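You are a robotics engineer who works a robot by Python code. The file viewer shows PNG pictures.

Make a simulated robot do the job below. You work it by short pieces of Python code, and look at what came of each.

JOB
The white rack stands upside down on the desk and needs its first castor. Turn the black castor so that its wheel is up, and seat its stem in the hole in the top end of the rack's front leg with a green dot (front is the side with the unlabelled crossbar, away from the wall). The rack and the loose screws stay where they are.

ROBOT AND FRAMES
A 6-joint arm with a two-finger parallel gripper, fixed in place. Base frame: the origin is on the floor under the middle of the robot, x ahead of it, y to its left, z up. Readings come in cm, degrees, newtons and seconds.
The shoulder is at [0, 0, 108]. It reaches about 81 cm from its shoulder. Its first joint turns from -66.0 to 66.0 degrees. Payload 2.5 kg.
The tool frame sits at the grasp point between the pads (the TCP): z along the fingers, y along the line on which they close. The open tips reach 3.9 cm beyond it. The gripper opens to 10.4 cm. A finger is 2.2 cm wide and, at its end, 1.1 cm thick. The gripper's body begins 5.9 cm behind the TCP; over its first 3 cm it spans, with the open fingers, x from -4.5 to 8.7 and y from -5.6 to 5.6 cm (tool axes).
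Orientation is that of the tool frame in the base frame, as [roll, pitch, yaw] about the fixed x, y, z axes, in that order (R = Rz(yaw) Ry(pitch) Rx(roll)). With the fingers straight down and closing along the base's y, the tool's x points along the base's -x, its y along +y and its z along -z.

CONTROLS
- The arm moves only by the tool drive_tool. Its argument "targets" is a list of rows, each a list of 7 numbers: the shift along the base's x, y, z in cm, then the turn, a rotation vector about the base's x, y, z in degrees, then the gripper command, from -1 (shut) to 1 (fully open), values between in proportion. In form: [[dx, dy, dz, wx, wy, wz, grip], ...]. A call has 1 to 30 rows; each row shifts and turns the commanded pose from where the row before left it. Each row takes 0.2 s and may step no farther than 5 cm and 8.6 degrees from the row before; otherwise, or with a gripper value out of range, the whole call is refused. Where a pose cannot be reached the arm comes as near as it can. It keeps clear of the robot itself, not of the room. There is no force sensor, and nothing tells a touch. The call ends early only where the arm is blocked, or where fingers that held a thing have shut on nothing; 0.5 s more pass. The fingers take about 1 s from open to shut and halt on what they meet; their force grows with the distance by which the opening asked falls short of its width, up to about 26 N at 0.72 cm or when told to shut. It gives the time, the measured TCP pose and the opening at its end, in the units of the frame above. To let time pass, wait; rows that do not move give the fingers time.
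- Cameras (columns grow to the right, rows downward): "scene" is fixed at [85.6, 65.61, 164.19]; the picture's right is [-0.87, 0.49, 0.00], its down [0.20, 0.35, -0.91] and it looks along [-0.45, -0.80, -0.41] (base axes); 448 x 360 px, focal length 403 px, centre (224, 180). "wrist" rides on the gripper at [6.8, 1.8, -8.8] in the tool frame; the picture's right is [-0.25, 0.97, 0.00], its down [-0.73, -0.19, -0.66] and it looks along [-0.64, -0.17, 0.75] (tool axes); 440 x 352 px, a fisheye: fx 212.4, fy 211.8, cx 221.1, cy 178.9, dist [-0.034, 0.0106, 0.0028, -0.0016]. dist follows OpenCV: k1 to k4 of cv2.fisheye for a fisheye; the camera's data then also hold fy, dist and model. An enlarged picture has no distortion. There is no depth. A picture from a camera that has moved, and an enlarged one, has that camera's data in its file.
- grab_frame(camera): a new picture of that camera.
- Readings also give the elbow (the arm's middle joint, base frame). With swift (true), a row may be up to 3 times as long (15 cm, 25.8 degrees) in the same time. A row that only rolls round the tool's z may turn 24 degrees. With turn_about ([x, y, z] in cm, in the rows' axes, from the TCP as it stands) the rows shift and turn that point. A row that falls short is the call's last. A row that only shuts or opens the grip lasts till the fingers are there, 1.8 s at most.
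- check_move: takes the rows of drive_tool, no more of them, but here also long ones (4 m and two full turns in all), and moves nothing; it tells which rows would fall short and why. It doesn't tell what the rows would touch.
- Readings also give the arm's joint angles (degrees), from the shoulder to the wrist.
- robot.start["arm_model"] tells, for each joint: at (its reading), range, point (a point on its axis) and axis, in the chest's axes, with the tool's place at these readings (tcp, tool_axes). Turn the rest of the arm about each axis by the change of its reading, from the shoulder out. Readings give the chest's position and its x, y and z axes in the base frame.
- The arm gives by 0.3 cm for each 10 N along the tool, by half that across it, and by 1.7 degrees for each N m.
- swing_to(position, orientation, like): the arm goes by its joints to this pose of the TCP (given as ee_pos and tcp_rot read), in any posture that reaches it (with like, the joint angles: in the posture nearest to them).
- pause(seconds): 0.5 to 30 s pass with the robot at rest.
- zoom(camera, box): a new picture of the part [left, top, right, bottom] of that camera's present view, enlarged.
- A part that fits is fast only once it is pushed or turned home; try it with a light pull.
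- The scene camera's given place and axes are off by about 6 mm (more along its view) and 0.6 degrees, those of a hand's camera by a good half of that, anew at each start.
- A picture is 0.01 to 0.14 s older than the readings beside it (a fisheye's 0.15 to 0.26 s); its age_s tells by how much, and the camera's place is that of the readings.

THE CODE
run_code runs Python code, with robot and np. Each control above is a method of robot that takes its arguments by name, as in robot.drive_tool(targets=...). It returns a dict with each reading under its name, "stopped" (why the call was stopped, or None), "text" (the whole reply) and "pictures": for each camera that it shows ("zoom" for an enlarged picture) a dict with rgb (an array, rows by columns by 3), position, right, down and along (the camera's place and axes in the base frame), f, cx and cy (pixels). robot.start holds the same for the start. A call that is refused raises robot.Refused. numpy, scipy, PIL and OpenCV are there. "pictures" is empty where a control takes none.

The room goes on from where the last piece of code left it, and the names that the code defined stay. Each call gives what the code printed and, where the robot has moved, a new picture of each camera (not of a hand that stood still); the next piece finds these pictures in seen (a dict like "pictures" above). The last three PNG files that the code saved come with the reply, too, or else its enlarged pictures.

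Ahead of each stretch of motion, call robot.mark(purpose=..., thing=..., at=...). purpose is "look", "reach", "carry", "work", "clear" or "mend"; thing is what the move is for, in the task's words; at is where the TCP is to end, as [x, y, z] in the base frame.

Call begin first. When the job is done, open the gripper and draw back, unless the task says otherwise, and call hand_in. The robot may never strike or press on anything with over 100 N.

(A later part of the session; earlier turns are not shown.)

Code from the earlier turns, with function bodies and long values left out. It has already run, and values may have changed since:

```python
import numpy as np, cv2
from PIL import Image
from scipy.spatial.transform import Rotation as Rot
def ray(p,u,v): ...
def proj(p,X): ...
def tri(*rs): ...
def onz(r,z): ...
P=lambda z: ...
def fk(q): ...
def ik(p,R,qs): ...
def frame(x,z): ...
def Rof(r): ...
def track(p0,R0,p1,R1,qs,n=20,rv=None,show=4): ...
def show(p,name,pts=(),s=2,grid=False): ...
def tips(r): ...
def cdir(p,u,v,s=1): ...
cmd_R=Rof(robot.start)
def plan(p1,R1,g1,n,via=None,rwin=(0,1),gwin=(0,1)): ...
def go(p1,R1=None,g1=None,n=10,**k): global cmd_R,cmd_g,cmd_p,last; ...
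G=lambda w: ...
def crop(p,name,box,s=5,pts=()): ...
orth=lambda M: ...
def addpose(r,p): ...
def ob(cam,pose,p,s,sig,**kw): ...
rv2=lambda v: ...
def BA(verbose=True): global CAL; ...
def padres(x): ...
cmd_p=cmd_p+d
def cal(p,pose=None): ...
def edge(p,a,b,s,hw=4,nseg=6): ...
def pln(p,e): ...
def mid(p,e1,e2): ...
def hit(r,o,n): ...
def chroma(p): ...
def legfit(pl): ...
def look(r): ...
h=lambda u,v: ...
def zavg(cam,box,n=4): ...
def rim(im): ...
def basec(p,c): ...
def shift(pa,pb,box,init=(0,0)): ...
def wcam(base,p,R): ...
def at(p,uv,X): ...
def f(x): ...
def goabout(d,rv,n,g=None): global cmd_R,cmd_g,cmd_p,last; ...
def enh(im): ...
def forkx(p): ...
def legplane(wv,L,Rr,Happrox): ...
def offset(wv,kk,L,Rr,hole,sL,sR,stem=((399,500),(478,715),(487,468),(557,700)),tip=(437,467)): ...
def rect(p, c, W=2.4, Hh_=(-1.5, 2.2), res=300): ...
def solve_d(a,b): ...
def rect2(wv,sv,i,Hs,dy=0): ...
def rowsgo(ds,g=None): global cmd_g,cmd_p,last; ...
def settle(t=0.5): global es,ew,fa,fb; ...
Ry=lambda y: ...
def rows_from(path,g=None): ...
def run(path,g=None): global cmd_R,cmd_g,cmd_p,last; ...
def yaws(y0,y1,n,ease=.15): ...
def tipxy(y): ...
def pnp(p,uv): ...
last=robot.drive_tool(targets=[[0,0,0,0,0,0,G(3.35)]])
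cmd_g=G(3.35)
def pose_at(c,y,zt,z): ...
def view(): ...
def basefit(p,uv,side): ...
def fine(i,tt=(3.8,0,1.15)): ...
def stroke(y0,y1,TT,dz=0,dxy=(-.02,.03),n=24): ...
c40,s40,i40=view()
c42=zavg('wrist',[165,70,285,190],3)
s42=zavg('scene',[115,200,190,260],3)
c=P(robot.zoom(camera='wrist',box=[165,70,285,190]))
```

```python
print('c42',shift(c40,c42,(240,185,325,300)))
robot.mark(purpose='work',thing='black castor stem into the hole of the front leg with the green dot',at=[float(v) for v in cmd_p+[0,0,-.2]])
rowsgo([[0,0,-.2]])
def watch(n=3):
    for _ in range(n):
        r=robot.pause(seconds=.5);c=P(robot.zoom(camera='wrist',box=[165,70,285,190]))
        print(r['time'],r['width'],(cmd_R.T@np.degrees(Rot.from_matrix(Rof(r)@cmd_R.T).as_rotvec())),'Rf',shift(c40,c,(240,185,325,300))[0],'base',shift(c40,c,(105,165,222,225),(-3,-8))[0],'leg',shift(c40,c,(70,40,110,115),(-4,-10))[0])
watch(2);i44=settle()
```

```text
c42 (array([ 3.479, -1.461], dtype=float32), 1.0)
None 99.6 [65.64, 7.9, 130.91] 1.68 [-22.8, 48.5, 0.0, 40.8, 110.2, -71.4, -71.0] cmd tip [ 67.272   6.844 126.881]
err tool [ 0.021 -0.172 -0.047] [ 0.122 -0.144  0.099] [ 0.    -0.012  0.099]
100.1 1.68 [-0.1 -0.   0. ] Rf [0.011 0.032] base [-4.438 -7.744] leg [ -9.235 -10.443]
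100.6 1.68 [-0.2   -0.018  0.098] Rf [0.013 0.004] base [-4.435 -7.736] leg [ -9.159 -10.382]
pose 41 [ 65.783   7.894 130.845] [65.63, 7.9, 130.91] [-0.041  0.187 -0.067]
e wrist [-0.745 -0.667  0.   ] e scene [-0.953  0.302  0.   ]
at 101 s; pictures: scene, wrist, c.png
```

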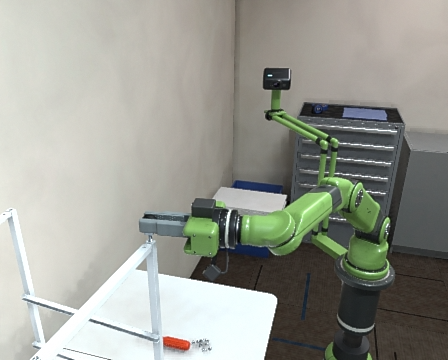

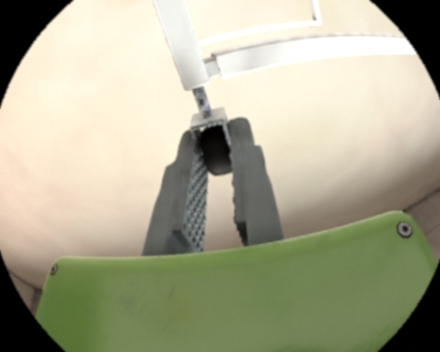

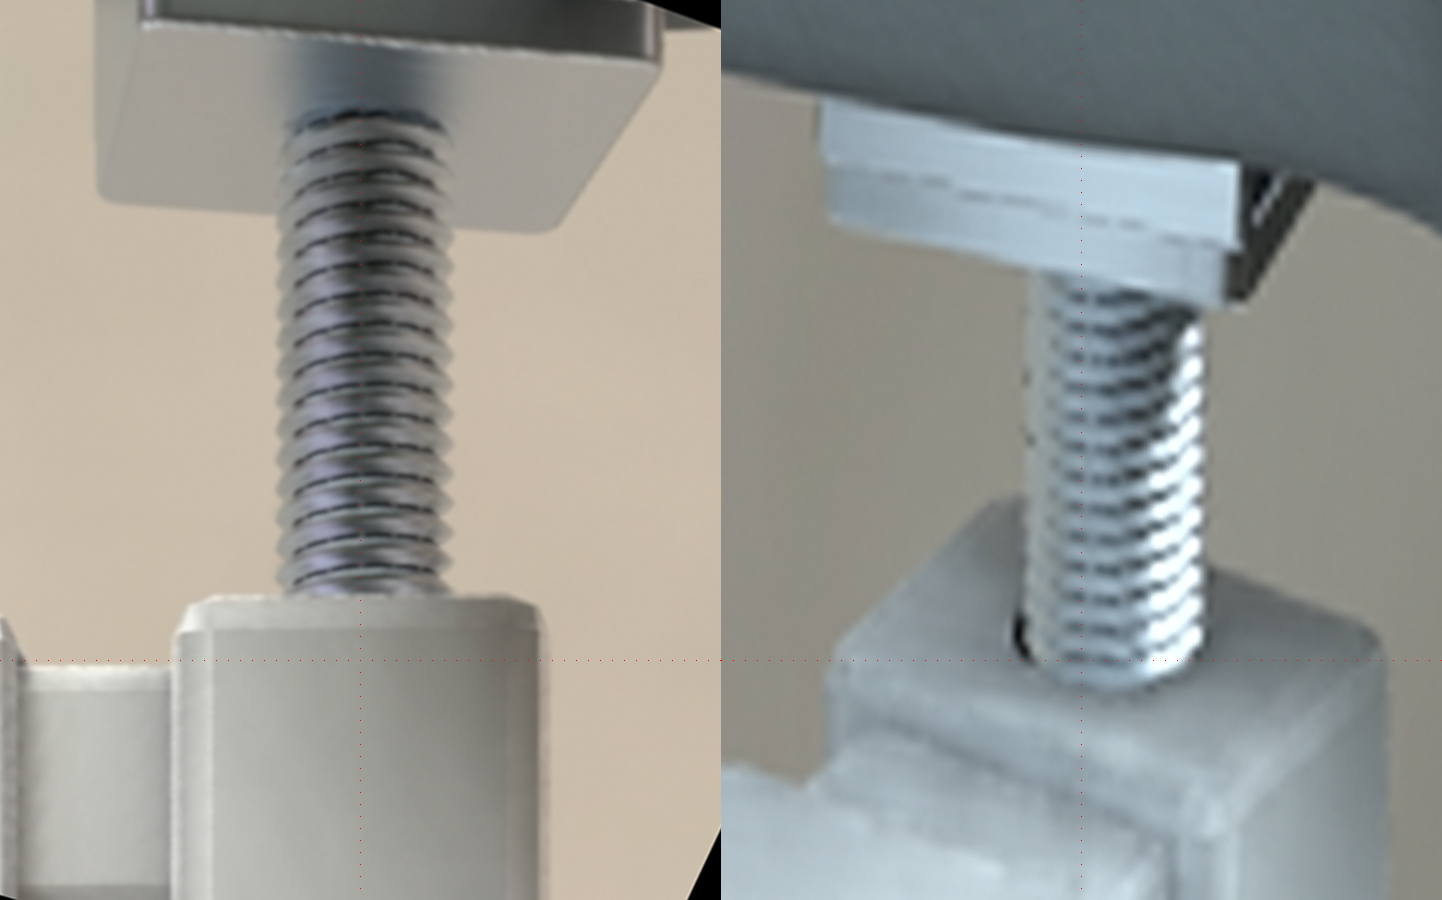

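```python
robot.mark(purpose='work',thing='black castor (ease the grip to take it anew)',at=[float(v) for v in cmd_p])
last=robot.drive_tool(targets=[[0,0,0,0,0,0,G(w)] for w in (1.25,1.58,1.91,2.3)]);cmd_g=G(2.3);print(last['width'])
i45=settle(.6)
```

```text
2.33
pose 42 [ 65.786   7.906 130.794] [65.81, 7.95, 130.81] [0.02  0.119 0.05 ]
e wrist [-0.745 -0.667  0.   ] e scene [-0.953  0.302  0.   ]
at 103 s; pictures: scene, wrist, c.png
```

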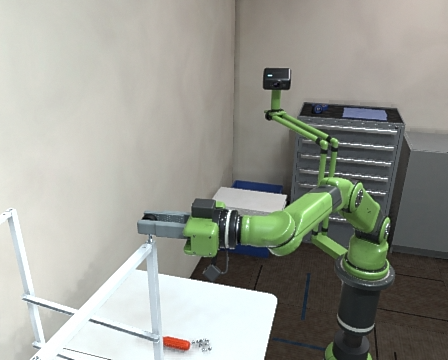

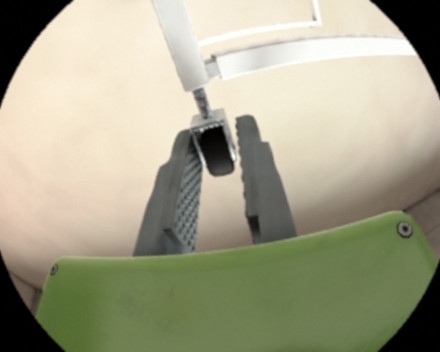

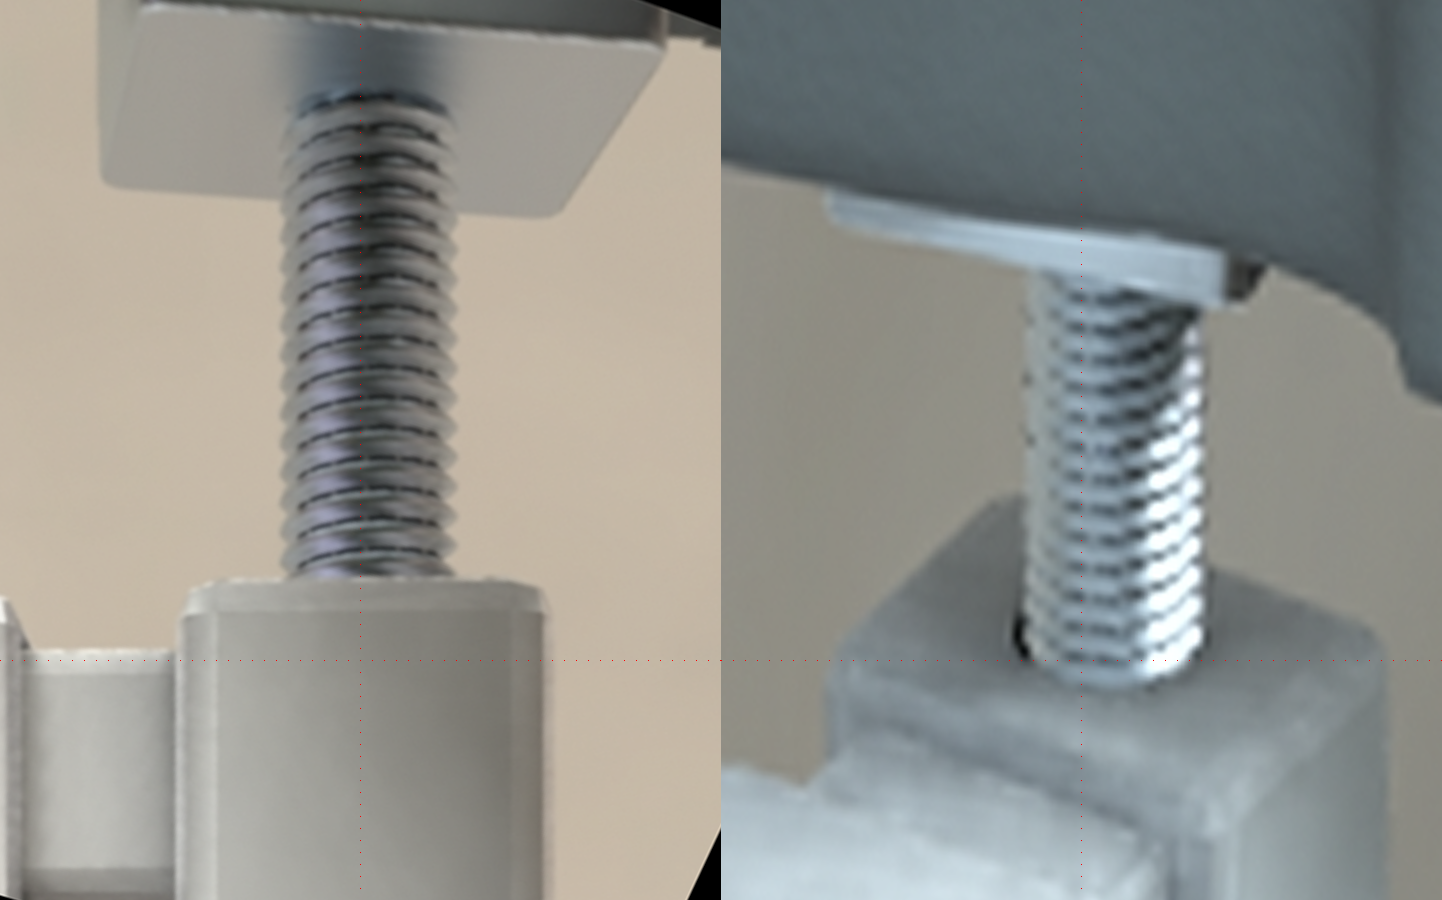

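```python
Hc=np.array([66.595,7.255,127.12])
def back(y0,y1,zt0,zt1,c1,z1,wend):
    c0=(cmd_p+zt0*cmd_R[:,2])[:2];z0=cmd_p[2];path=[(cmd_p,cmd_R)]
    for y in yaws(y0,y1,16):
        s=(y-y0)/(y1-y0);path.append(pose_at(c0+(np.array(c1)-c0)*s,y,zt0+(zt1-zt0)*s,z0+(z1-z0)*s))
    robot.mark(purpose='reach',thing='black castor',at=[float(v) for v in path[-1][0]])
    run(path,g=[G(4.6)]*(len(path)-3)+[G(w) for w in np.linspace(4.6,wend,4)[1:]])
back(-38,52,1.15,1.5,(66.6,7.22),131.0,3.6)
c46,s46,i46=view()
```

```text
None 107.3 [65.58, 5.93, 130.82] 3.63 [11.3, 49.9, 0.0, 37.9, -70.3, -74.7, 113.2] cmd tip [ 66.84    7.527 126.95 ]
err tool [ 0.18   0.01  -0.145] [ 0.178 -0.134 -0.192] [-0.2    0.193 -0.23 ]
pose 43 [ 65.608   5.816 130.692] [65.58, 5.95, 130.84] [-0.144 -0.094 -0.017]
at 108 s; pictures: scene, wrist, a.png, b.png
```

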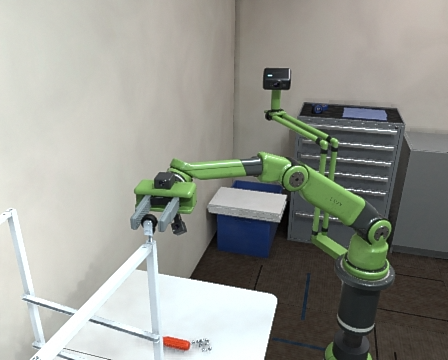

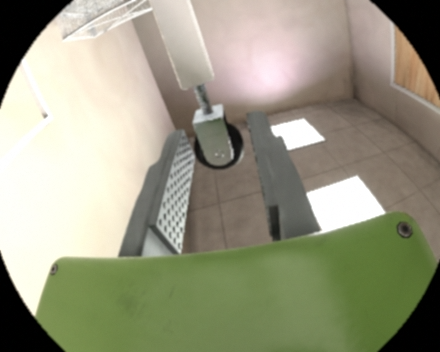

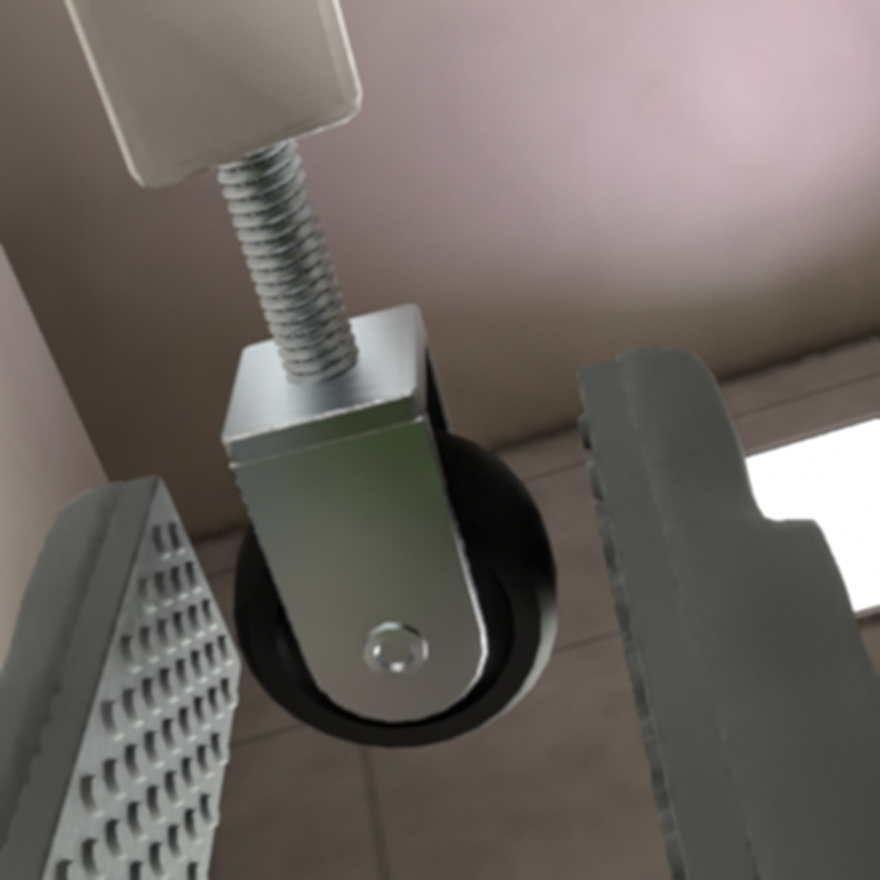

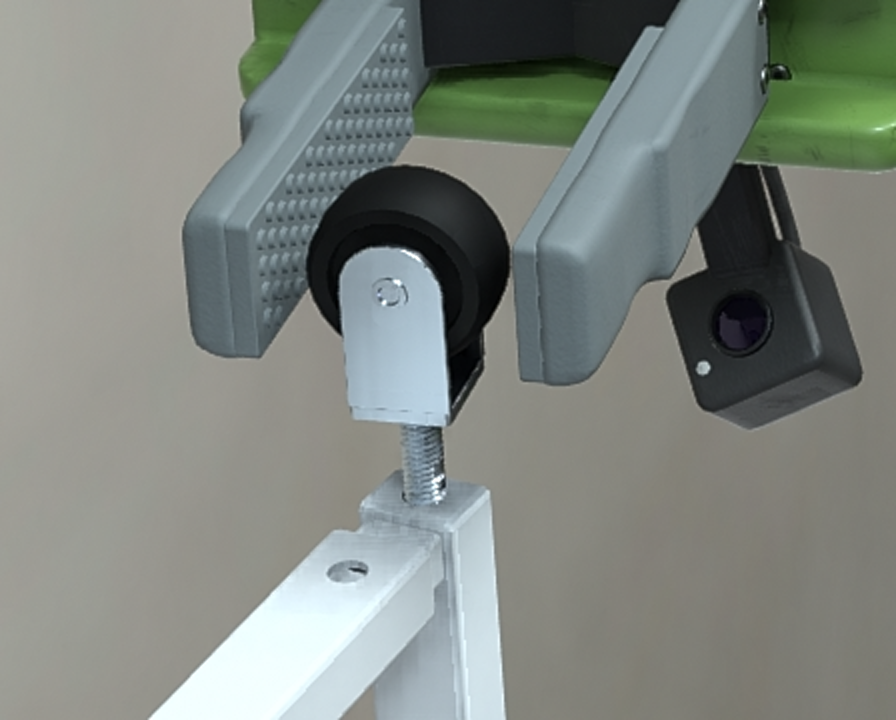

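```python
b=basefit(c46,[(222,441),(421,393),(416,304),(244,348)],0)
last=robot.drive_tool(targets=[[0,0,0,0,0,0,g] for g in (G(3.1),G(2.7),-1)]);cmd_g=-1;print(last['width'])
cref=P(robot.zoom(camera='wrist',box=[165,70,285,190]))
def mon():
    c=P(robot.zoom(camera='wrist',box=[165,70,285,190]))
    print('Rf',shift(cref,c,(270,175,370,300))[0],'axle',shift(cref,c,(176,305,220,347))[0]);return c
TT=np.array([3.8,0,1.55])
stroke(52,35,TT,dz=-.2,dxy=(0,0),n=7);mon()
r=robot.pause(seconds=.5);c=mon();i47=addpose(r,c);fa,fb,ew,es=fine(i47,TT)
```

```text
base [ 1.863 -0.053  1.961 -0.282] 0.61
2.77
None 110.9 [65.39, 6.27, 130.97] 2.77 [6.8, 36.1, 0.0, 64.7, -64.5, -50.3, 87.1] cmd tip [ 66.909   7.454 126.75 ]
err tool [-0.17  -0.099 -0.034] [ 0.067 -0.188 -0.089] [-0.2   -0.37   0.152]
Rf [1.234 6.781] axle [-36.504 -51.485]
Traceback (most recent call last):
  File "code82", line 10, in <module>
    r=robot.pause(seconds=.5);c=mon();i47=addpose(r,c);fa,fb,ew,es=fine(i47,TT)
                                ~~~^^
  File "code82", line 7, in mon
    print('Rf',shift(cref,c,(270,175,370,300))[0],'axle',shift(cref,c,(176,305,220,347))[0]);return c
                                                         ~~~~~^^^^^^^^^^^^^^^^^^^^^^^^^^
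  File "code26", line 5, in shift
    c,W=cv2.findTransformECC(A[t:b,l:r],B,W,cv2.MOTION_TRANSLATION,(3,200,1e-6),None,3)
        ~~~~~~~~~~~~~~~~~~~~^^^^^^^^^^^^^^^^^^^^^^^^^^^^^^^^^^^^^^^^^^^^^^^^^^^^^^^^^^^
cv2.error: OpenCV(4.12.0) /io/opencv/modules/video/src/ecc.cpp:589: error: (-7:Iterations do not converge) The algorithm stopped before its convergence. The correlation is going to be minimized. Images may be uncorrelated or non-overlapped in function 'findTransformECC'
at 111 s; pictures: scene, wrist, 630_zoom.png, 632_zoom.png, 634_zoom.png
```

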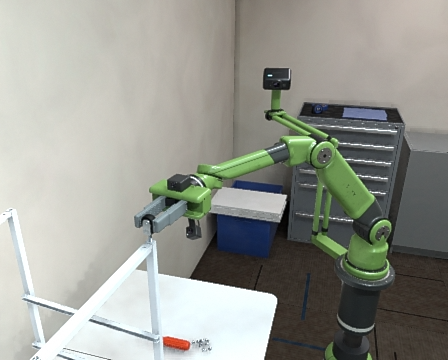

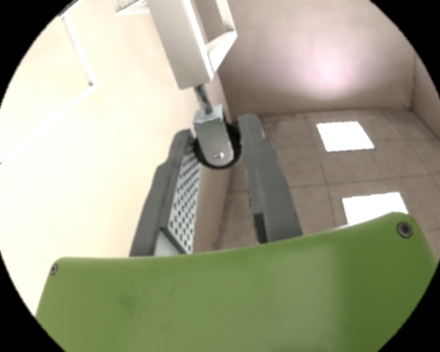

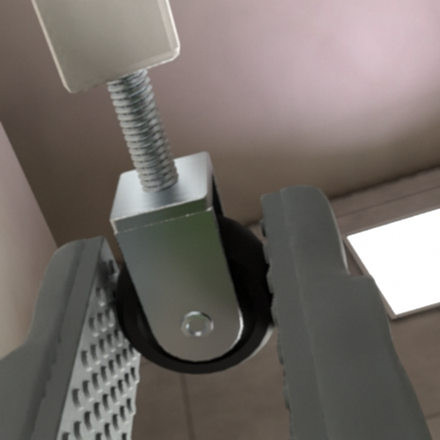

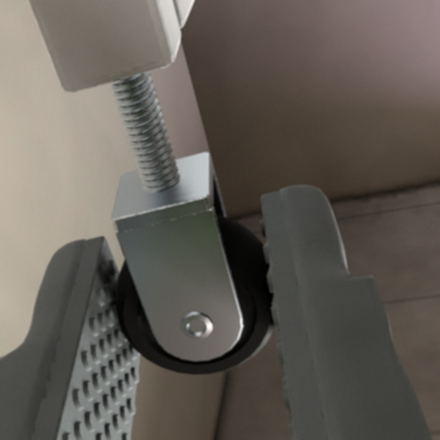

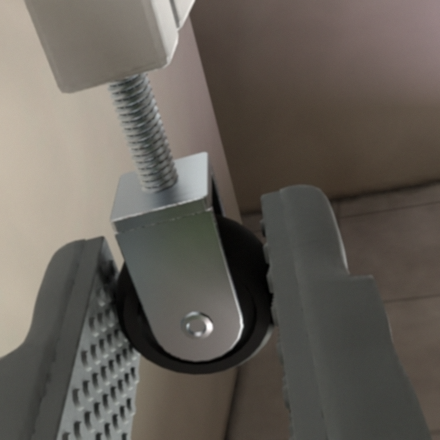

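```python
def look2(tt):
    global fa,fb,ew,es
    r=robot.pause(seconds=.5);c=zavg('wrist',[165,70,285,190],2);i=addpose(r,c);fa,fb,ew,es=fine(i,tt)
    Image.fromarray(np.hstack([cref['rgb'],c['rgb']])).save('a.png');return c,i
stroke(35,0,TT,dxy=(0,.03),n=12);c48,i48=look2(TT)
```

```text
None 114.1 [65.15, 7.23, 130.87] 2.77 [-9.1, 28.6, 0.0, 77.7, 34.3, -21.5, -22.3] cmd tip [ 66.971   7.289 126.75 ]
err tool [-0.07  -0.059  0.069] [ 0.111 -0.181  0.094] [-0.2   -0.179 -0.09 ]
pose 44 [ 65.186   7.227 130.665] [65.15, 7.25, 130.87] [-0.092 -0.11   0.032]
e wrist [-0.166 -0.986  0.   ] e scene [-0.953  0.303  0.   ]
at 115 s; pictures: scene, wrist, c.png, a.png
```

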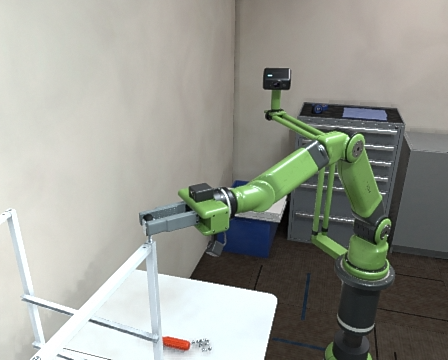

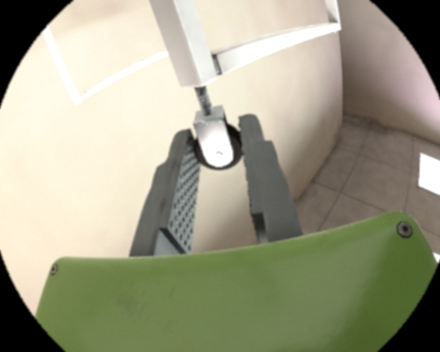

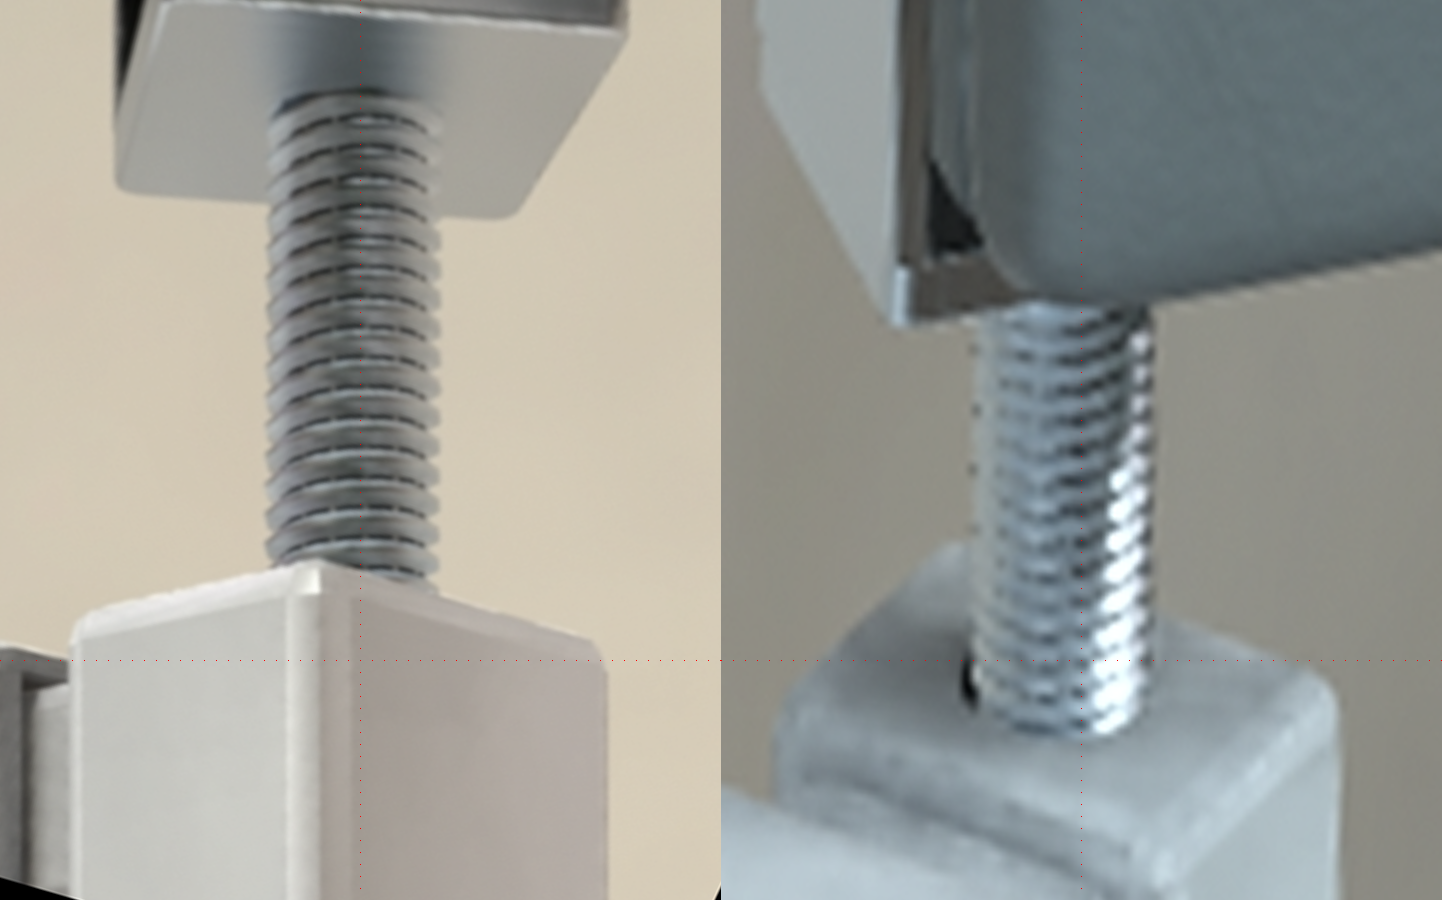

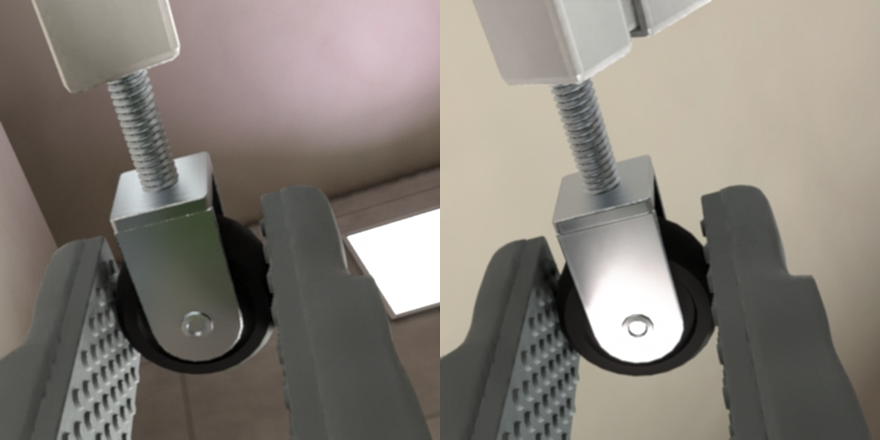

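```python
TT=np.array([3.75,0,1.65])
stroke(0,-39,TT,dz=-.05,dxy=(-.06,0),n=12);c49,i49=look2(TT)
```

```text
None 117.6 [65.42, 8.32, 130.71] 2.77 [-23.5, 48.9, 0.0, 40.6, 110.4, -73.6, -69.8] cmd tip [ 66.857   7.138 126.7  ]
err tool [0.04  0.014 0.029] [ 0.087 -0.104  0.104] [ 0.1   -0.295  0.055]
pose 45 [ 65.326   8.324 130.685] [65.42, 8.33, 130.71] [0.056 0.124 0.079]
e wrist [-0.752 -0.659  0.   ] e scene [-0.953  0.303  0.   ]
at 118 s; pictures: scene, wrist, c.png, a.png
```

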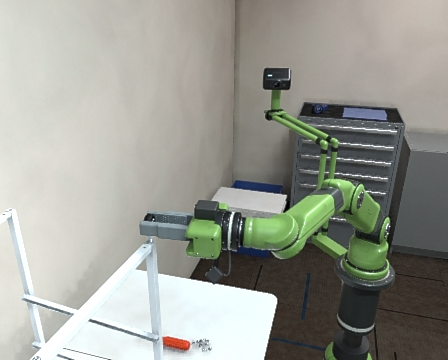

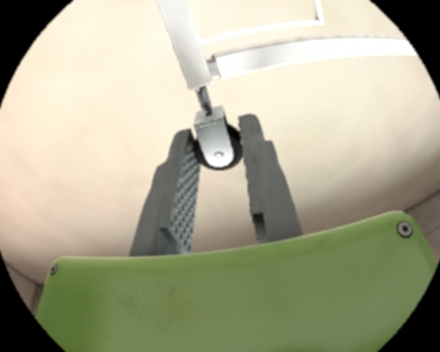

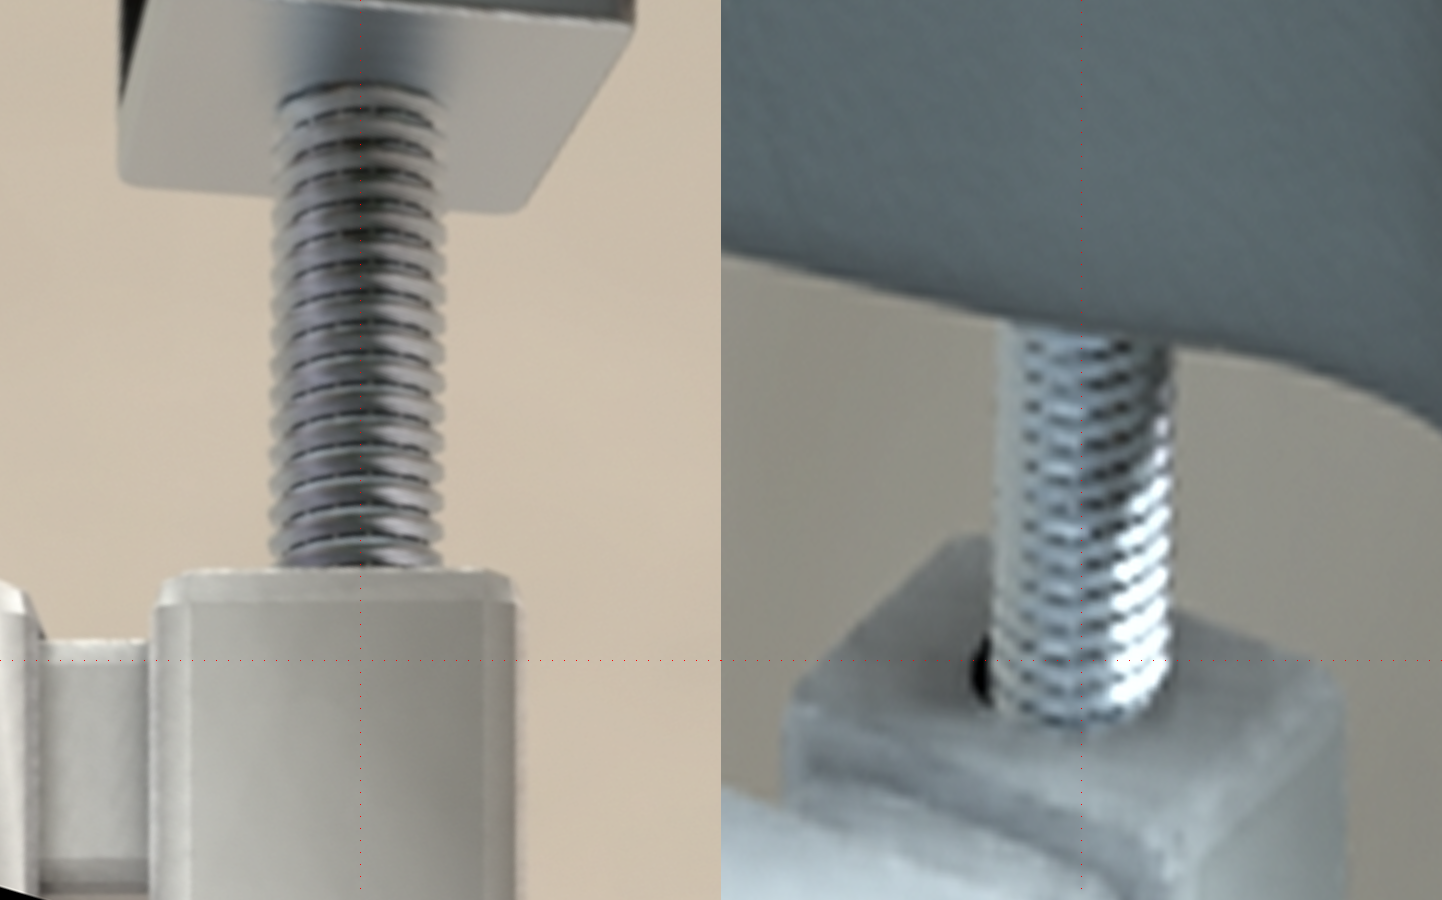

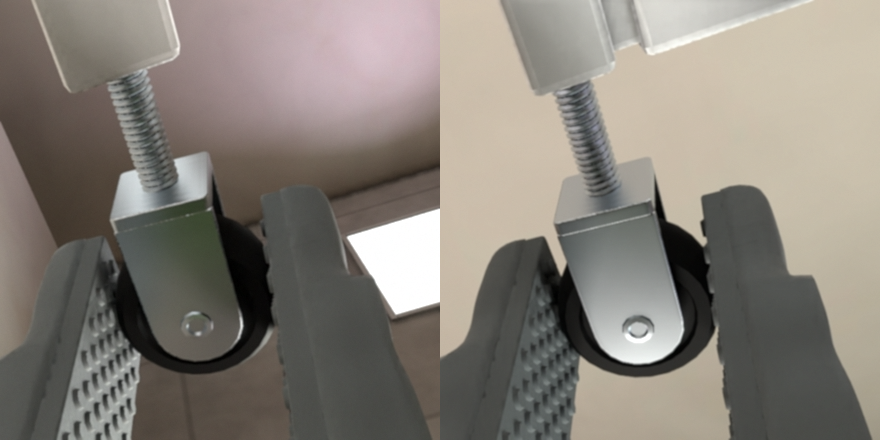

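```python
robot.mark(purpose='work',thing='black castor (ease the grip to take it anew)',at=[float(v) for v in cmd_p+[0,0,.1]])
rowsgo([cmd_R@[-.1,0,.04]],g=G(2.3));c50,i50=look2(TT)
```

```text
None 118.7 [65.41, 8.34, 130.71] 2.77 [-23.5, 48.8, 0.0, 40.8, 110.1, -73.6, -69.7] cmd tip [ 66.888   7.113 126.8  ]
err tool [ 0.14   0.023 -0.031] [ 0.108 -0.13   0.05 ] [-0.1   -0.487 -0.113]
pose 46 [ 65.337   8.365 130.793] [65.41, 8.34, 130.71] [-0.092 -0.047 -0.146]
e wrist [-0.751 -0.661  0.   ] e scene [-0.953  0.303  0.   ]
at 119 s; pictures: scene, wrist, c.png, a.png
```

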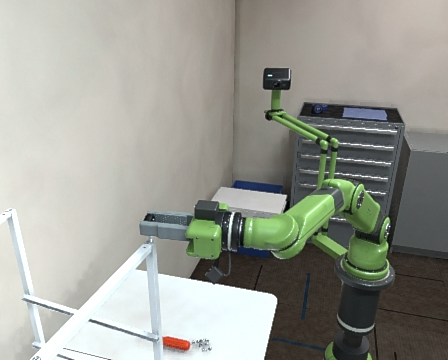

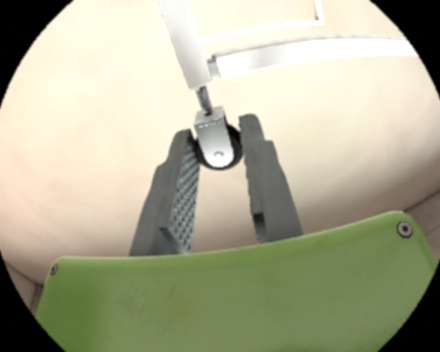

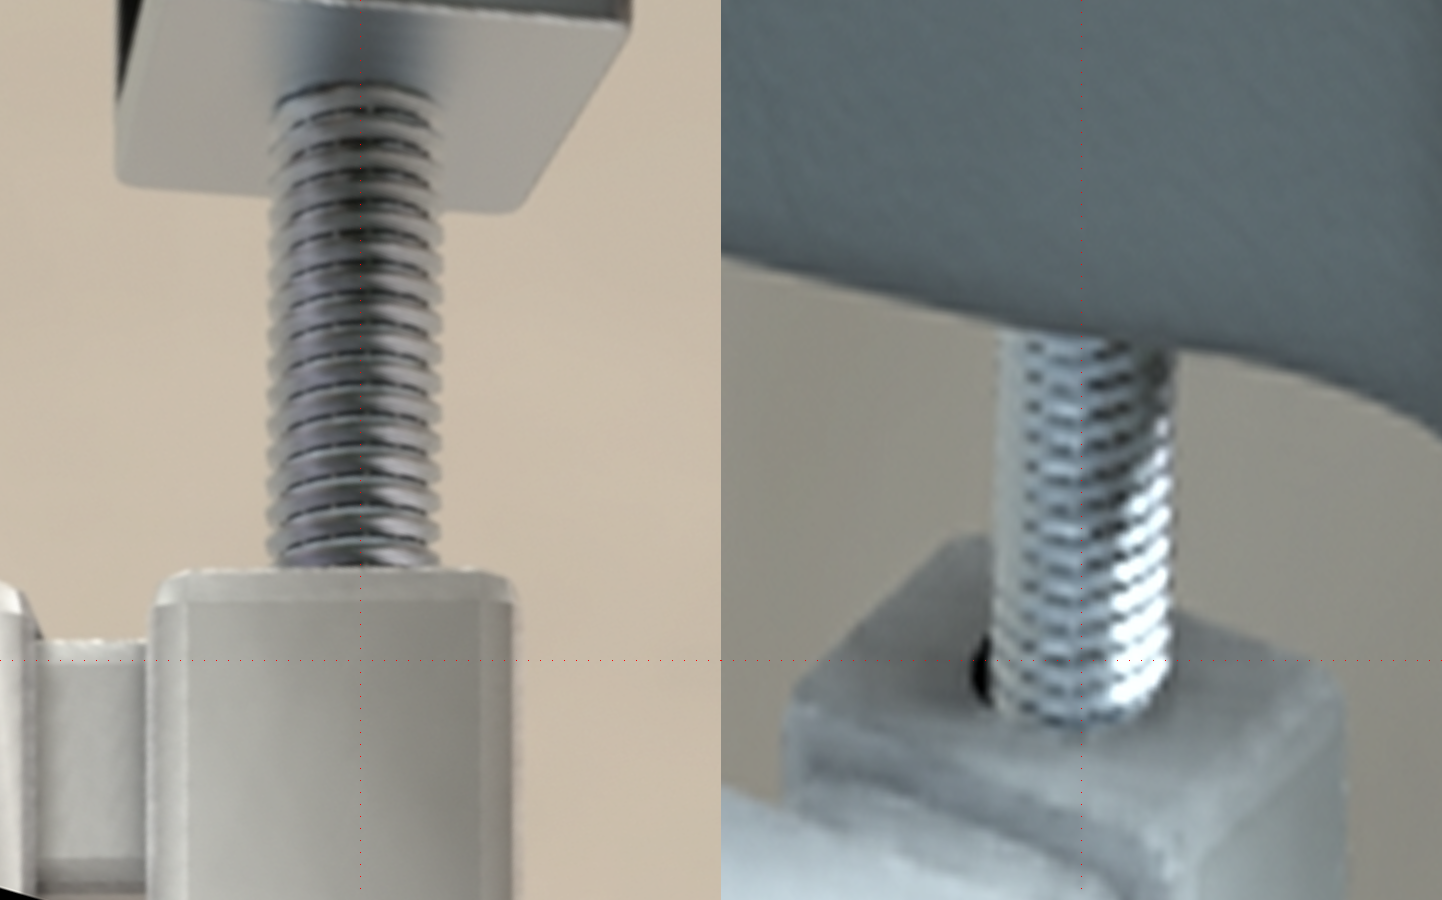

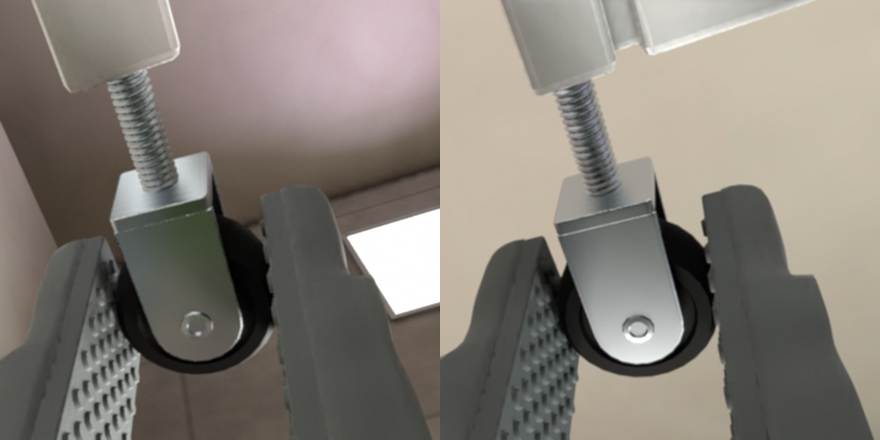

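```python
rowsgo([cmd_R@[-.08,0,.05]]);c51,i51=look2(TT)
```

```text
None 119.6 [65.46, 8.37, 130.72] 2.77 [-23.5, 49.0, 0.0, 40.2, 110.6, -73.5, -70.4] cmd tip [ 66.927   7.082 126.88 ]
err tool [ 0.21   0.078 -0.061] [ 0.197 -0.058  0.023] [-0.1   -0.275 -0.12 ]
pose 47 [ 65.306   8.389 130.624] [65.46, 8.37, 130.72] [-0.025  0.052  0.037]
e wrist [-0.752 -0.659  0.   ] e scene [-0.953  0.303  0.   ]
at 120 s; pictures: scene, wrist, c.png, a.png
```

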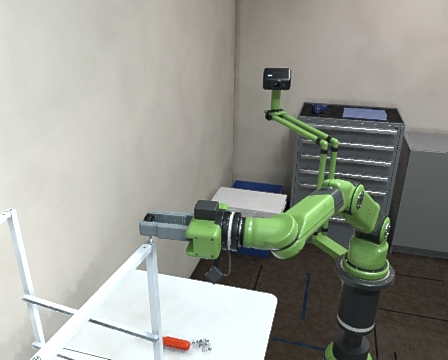

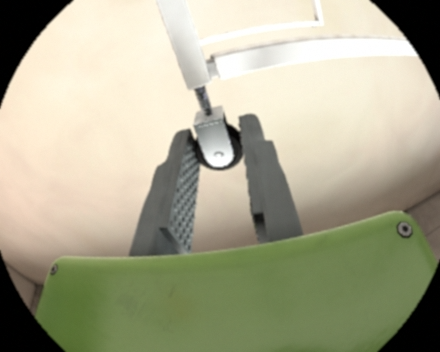

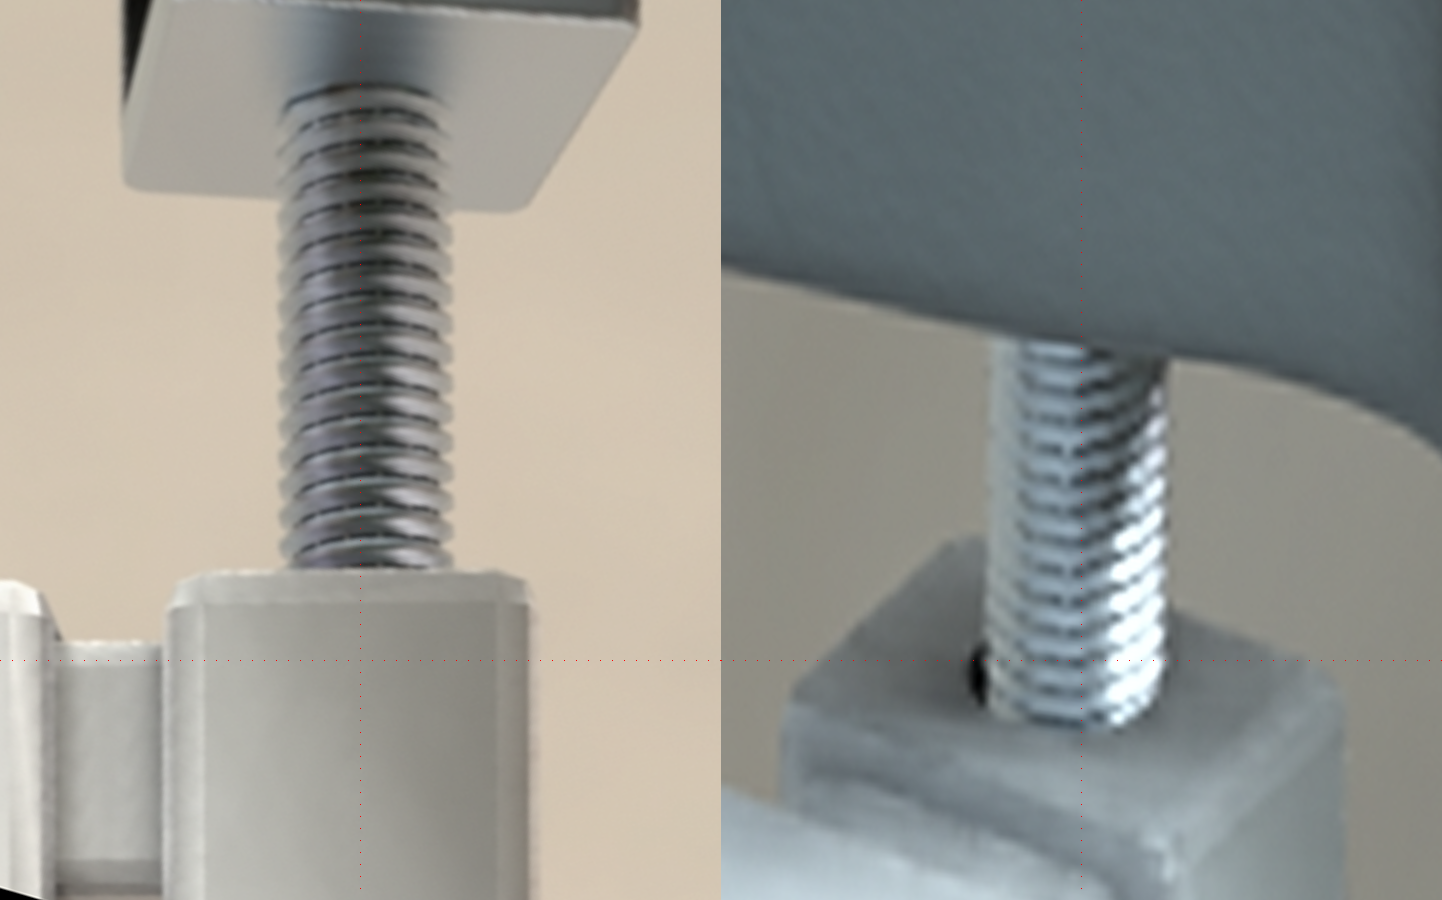

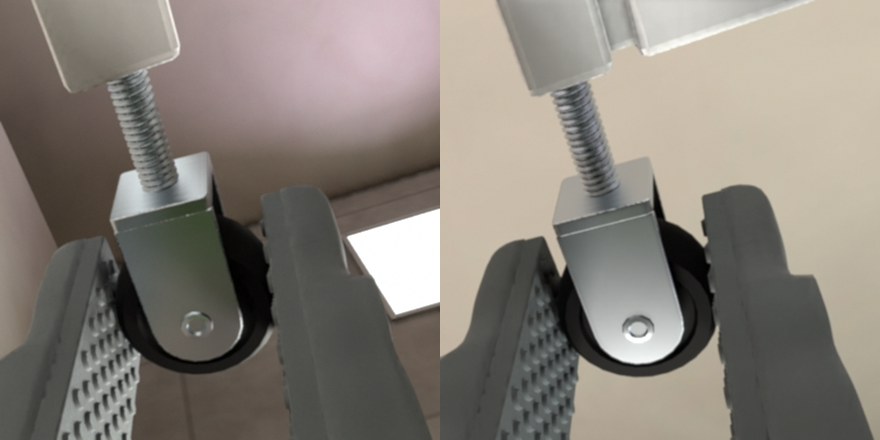

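```python
last=robot.drive_tool(targets=[[0,0,0,0,0,0,G(w)] for w in (2.63,2.96,3.3)]);cmd_g=G(3.3);print(last['width'],last['ee_pos'])
c52,i52=look2(TT)
```

```text
3.29 [65.39, 8.05, 130.79]
pose 48 [ 65.484   8.137 130.677] [65.39, 8.03, 130.79] [-0.024  0.064  0.026]
e wrist [-0.752 -0.659  0.   ] e scene [-0.953  0.303  0.   ]
at 122 s; pictures: scene, wrist, c.png, a.png
```

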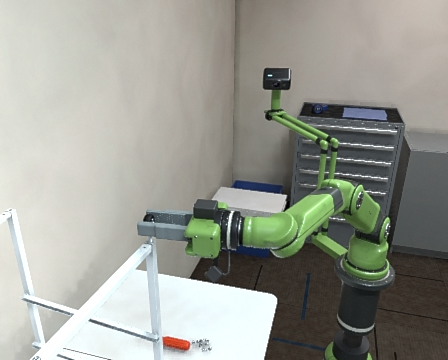

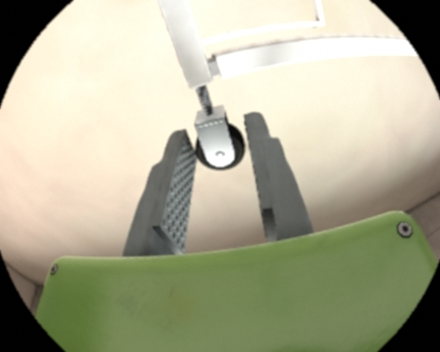

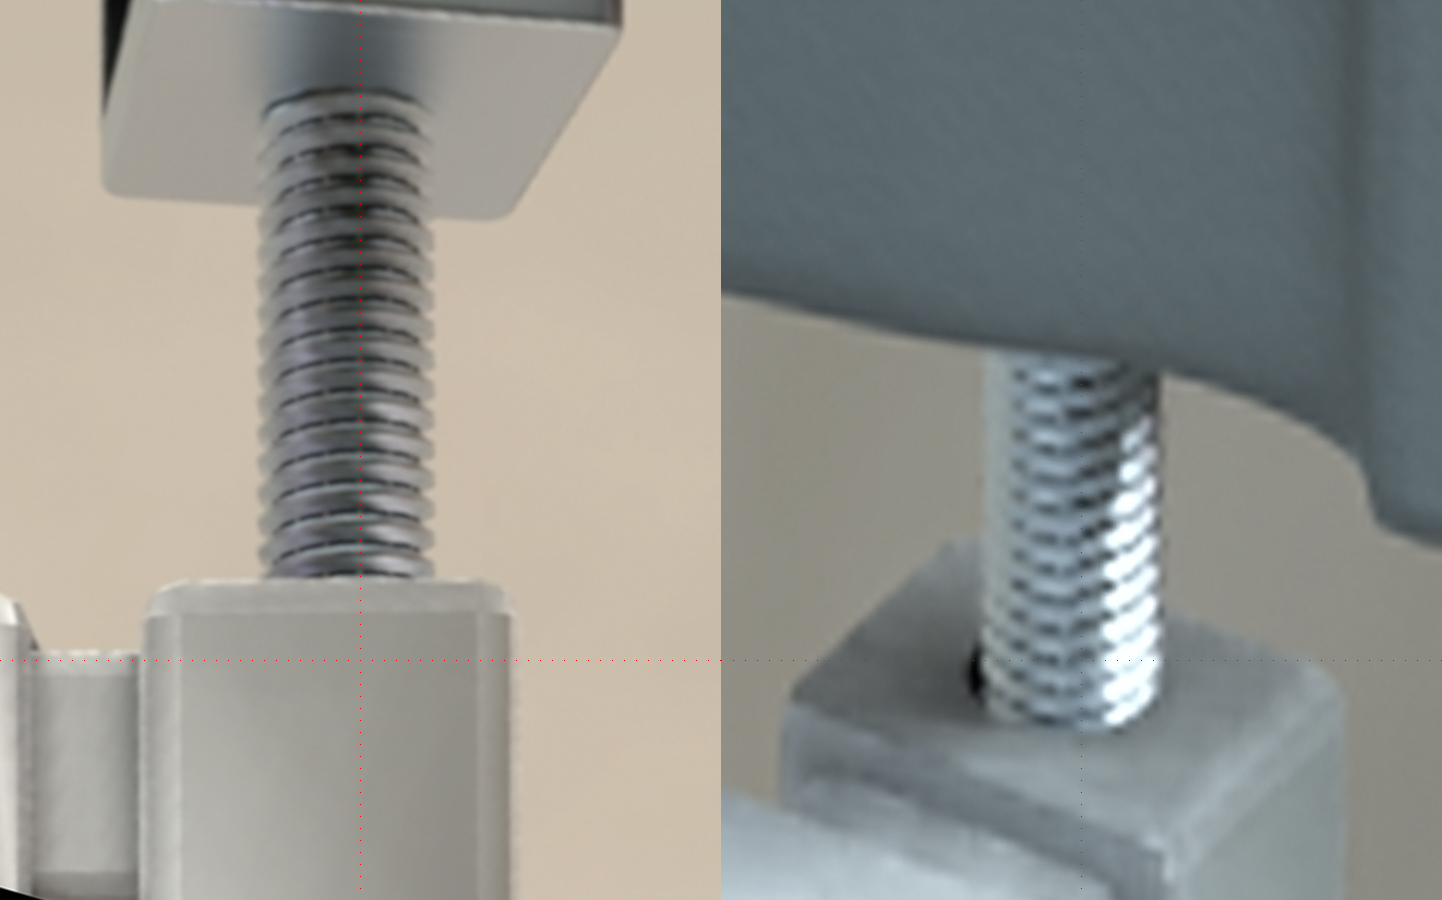

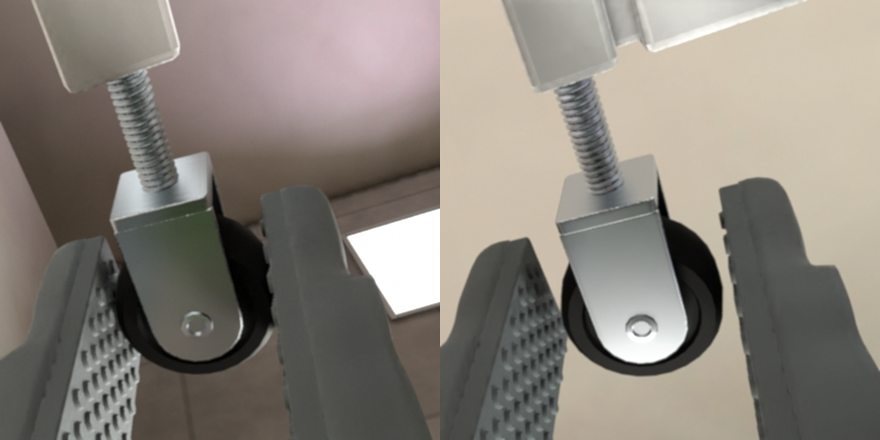

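```python
Hc=np.array([66.695,7.34,127.12])
back(-39,51,1.6,1.4,(66.7,7.32),130.85,2.8)
c53,s53,i53=view()
```

```text
None 125.7 [65.85, 6.07, 130.86] 2.79 [10.8, 49.1, 0.0, 39.8, -70.5, -72.8, 111.5] cmd tip [ 67.008   7.701 126.8  ]
err tool [-0.01  -0.126 -0.106] [ 0.189 -0.122 -0.107] [ 0.     0.085 -0.052]
pose 49 [ 65.798   6.192 130.655] [65.86, 6.1, 130.85] [-0.031 -0.079  0.043]
at 126 s; pictures: scene, wrist, a.png, b.png
```

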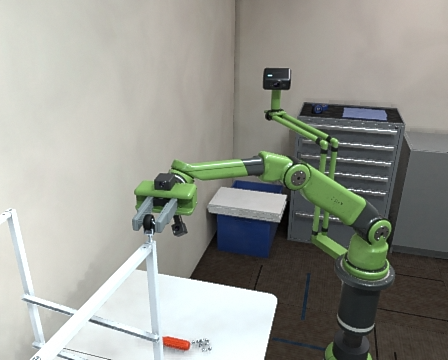

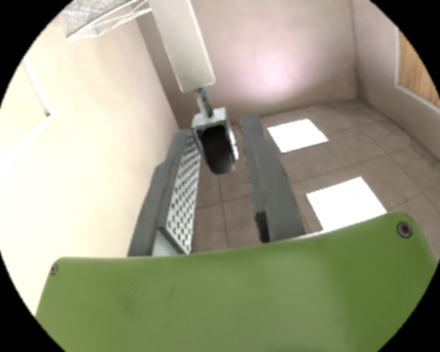

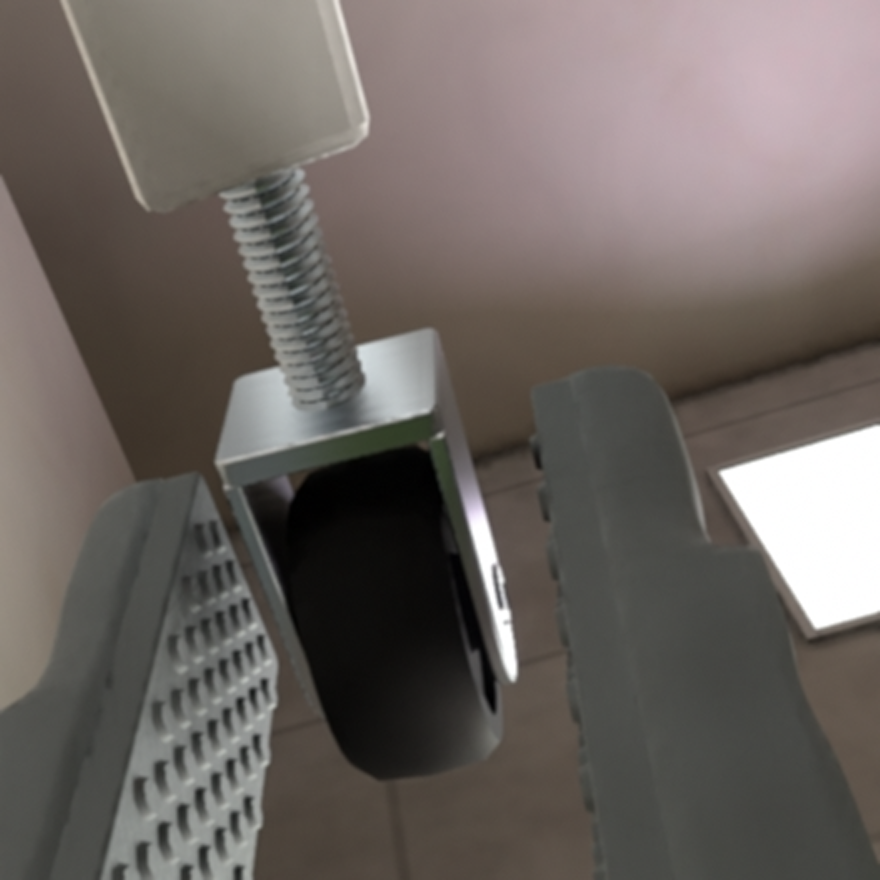

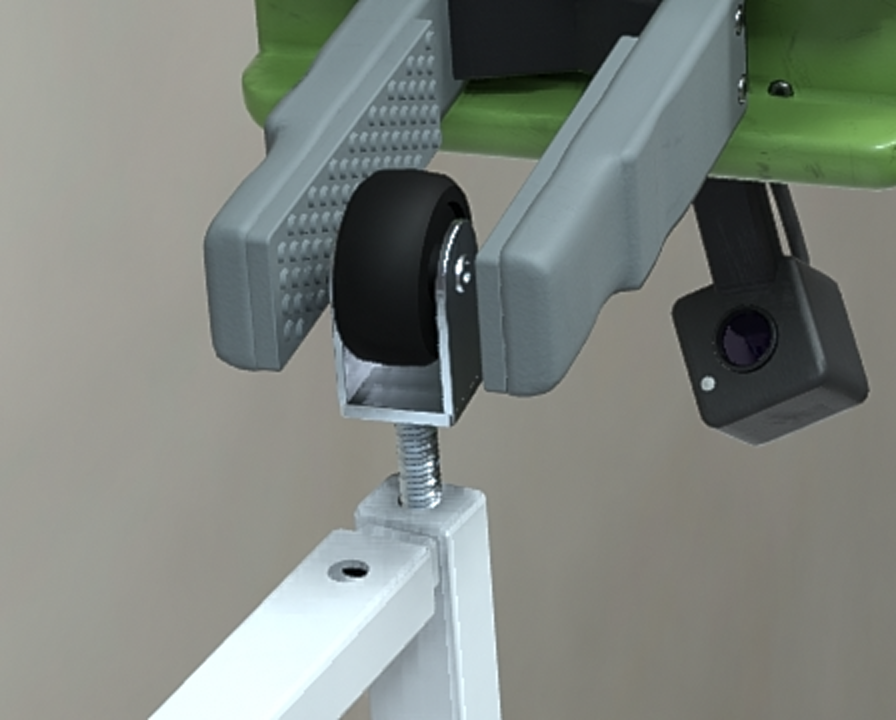

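```python
b=basefit(c53,[(215,465),(438,411),(433,326),(236,380)],1)
last=robot.drive_tool(targets=[[0,0,0,0,0,0,g] for g in (G(2.3),G(1.95),G(1.6),-1)]);cmd_g=-1;print(last['width'])
cref=P(robot.zoom(camera='wrist',box=[165,70,285,190]))
TT=np.array([3.75,0,1.4])
stroke(51,-40.5,TT,dz=-.25,dxy=(-.02,.05),n=25);c54,i54=look2(TT)
```

```text
base [1.879 0.01  1.456 0.175] 0.38
1.71
None 133.0 [65.67, 8.06, 130.75] 1.71 [-23.5, 51.1, 0.0, 36.2, 112.1, -75.2, -71.8] cmd tip [ 67.053   7.052 126.55 ]
err tool [-0.15  -0.131  0.184] [-0.033 -0.137  0.173] [-0.2   -0.3   -0.009]
pose 50 [ 65.608   8.08  130.545] [65.67, 8.07, 130.74] [0.096 0.263 0.116]
e wrist [-0.77  -0.638  0.   ] e scene [-0.953  0.302  0.   ]
at 134 s; pictures: scene, wrist, c.png, a.png
```

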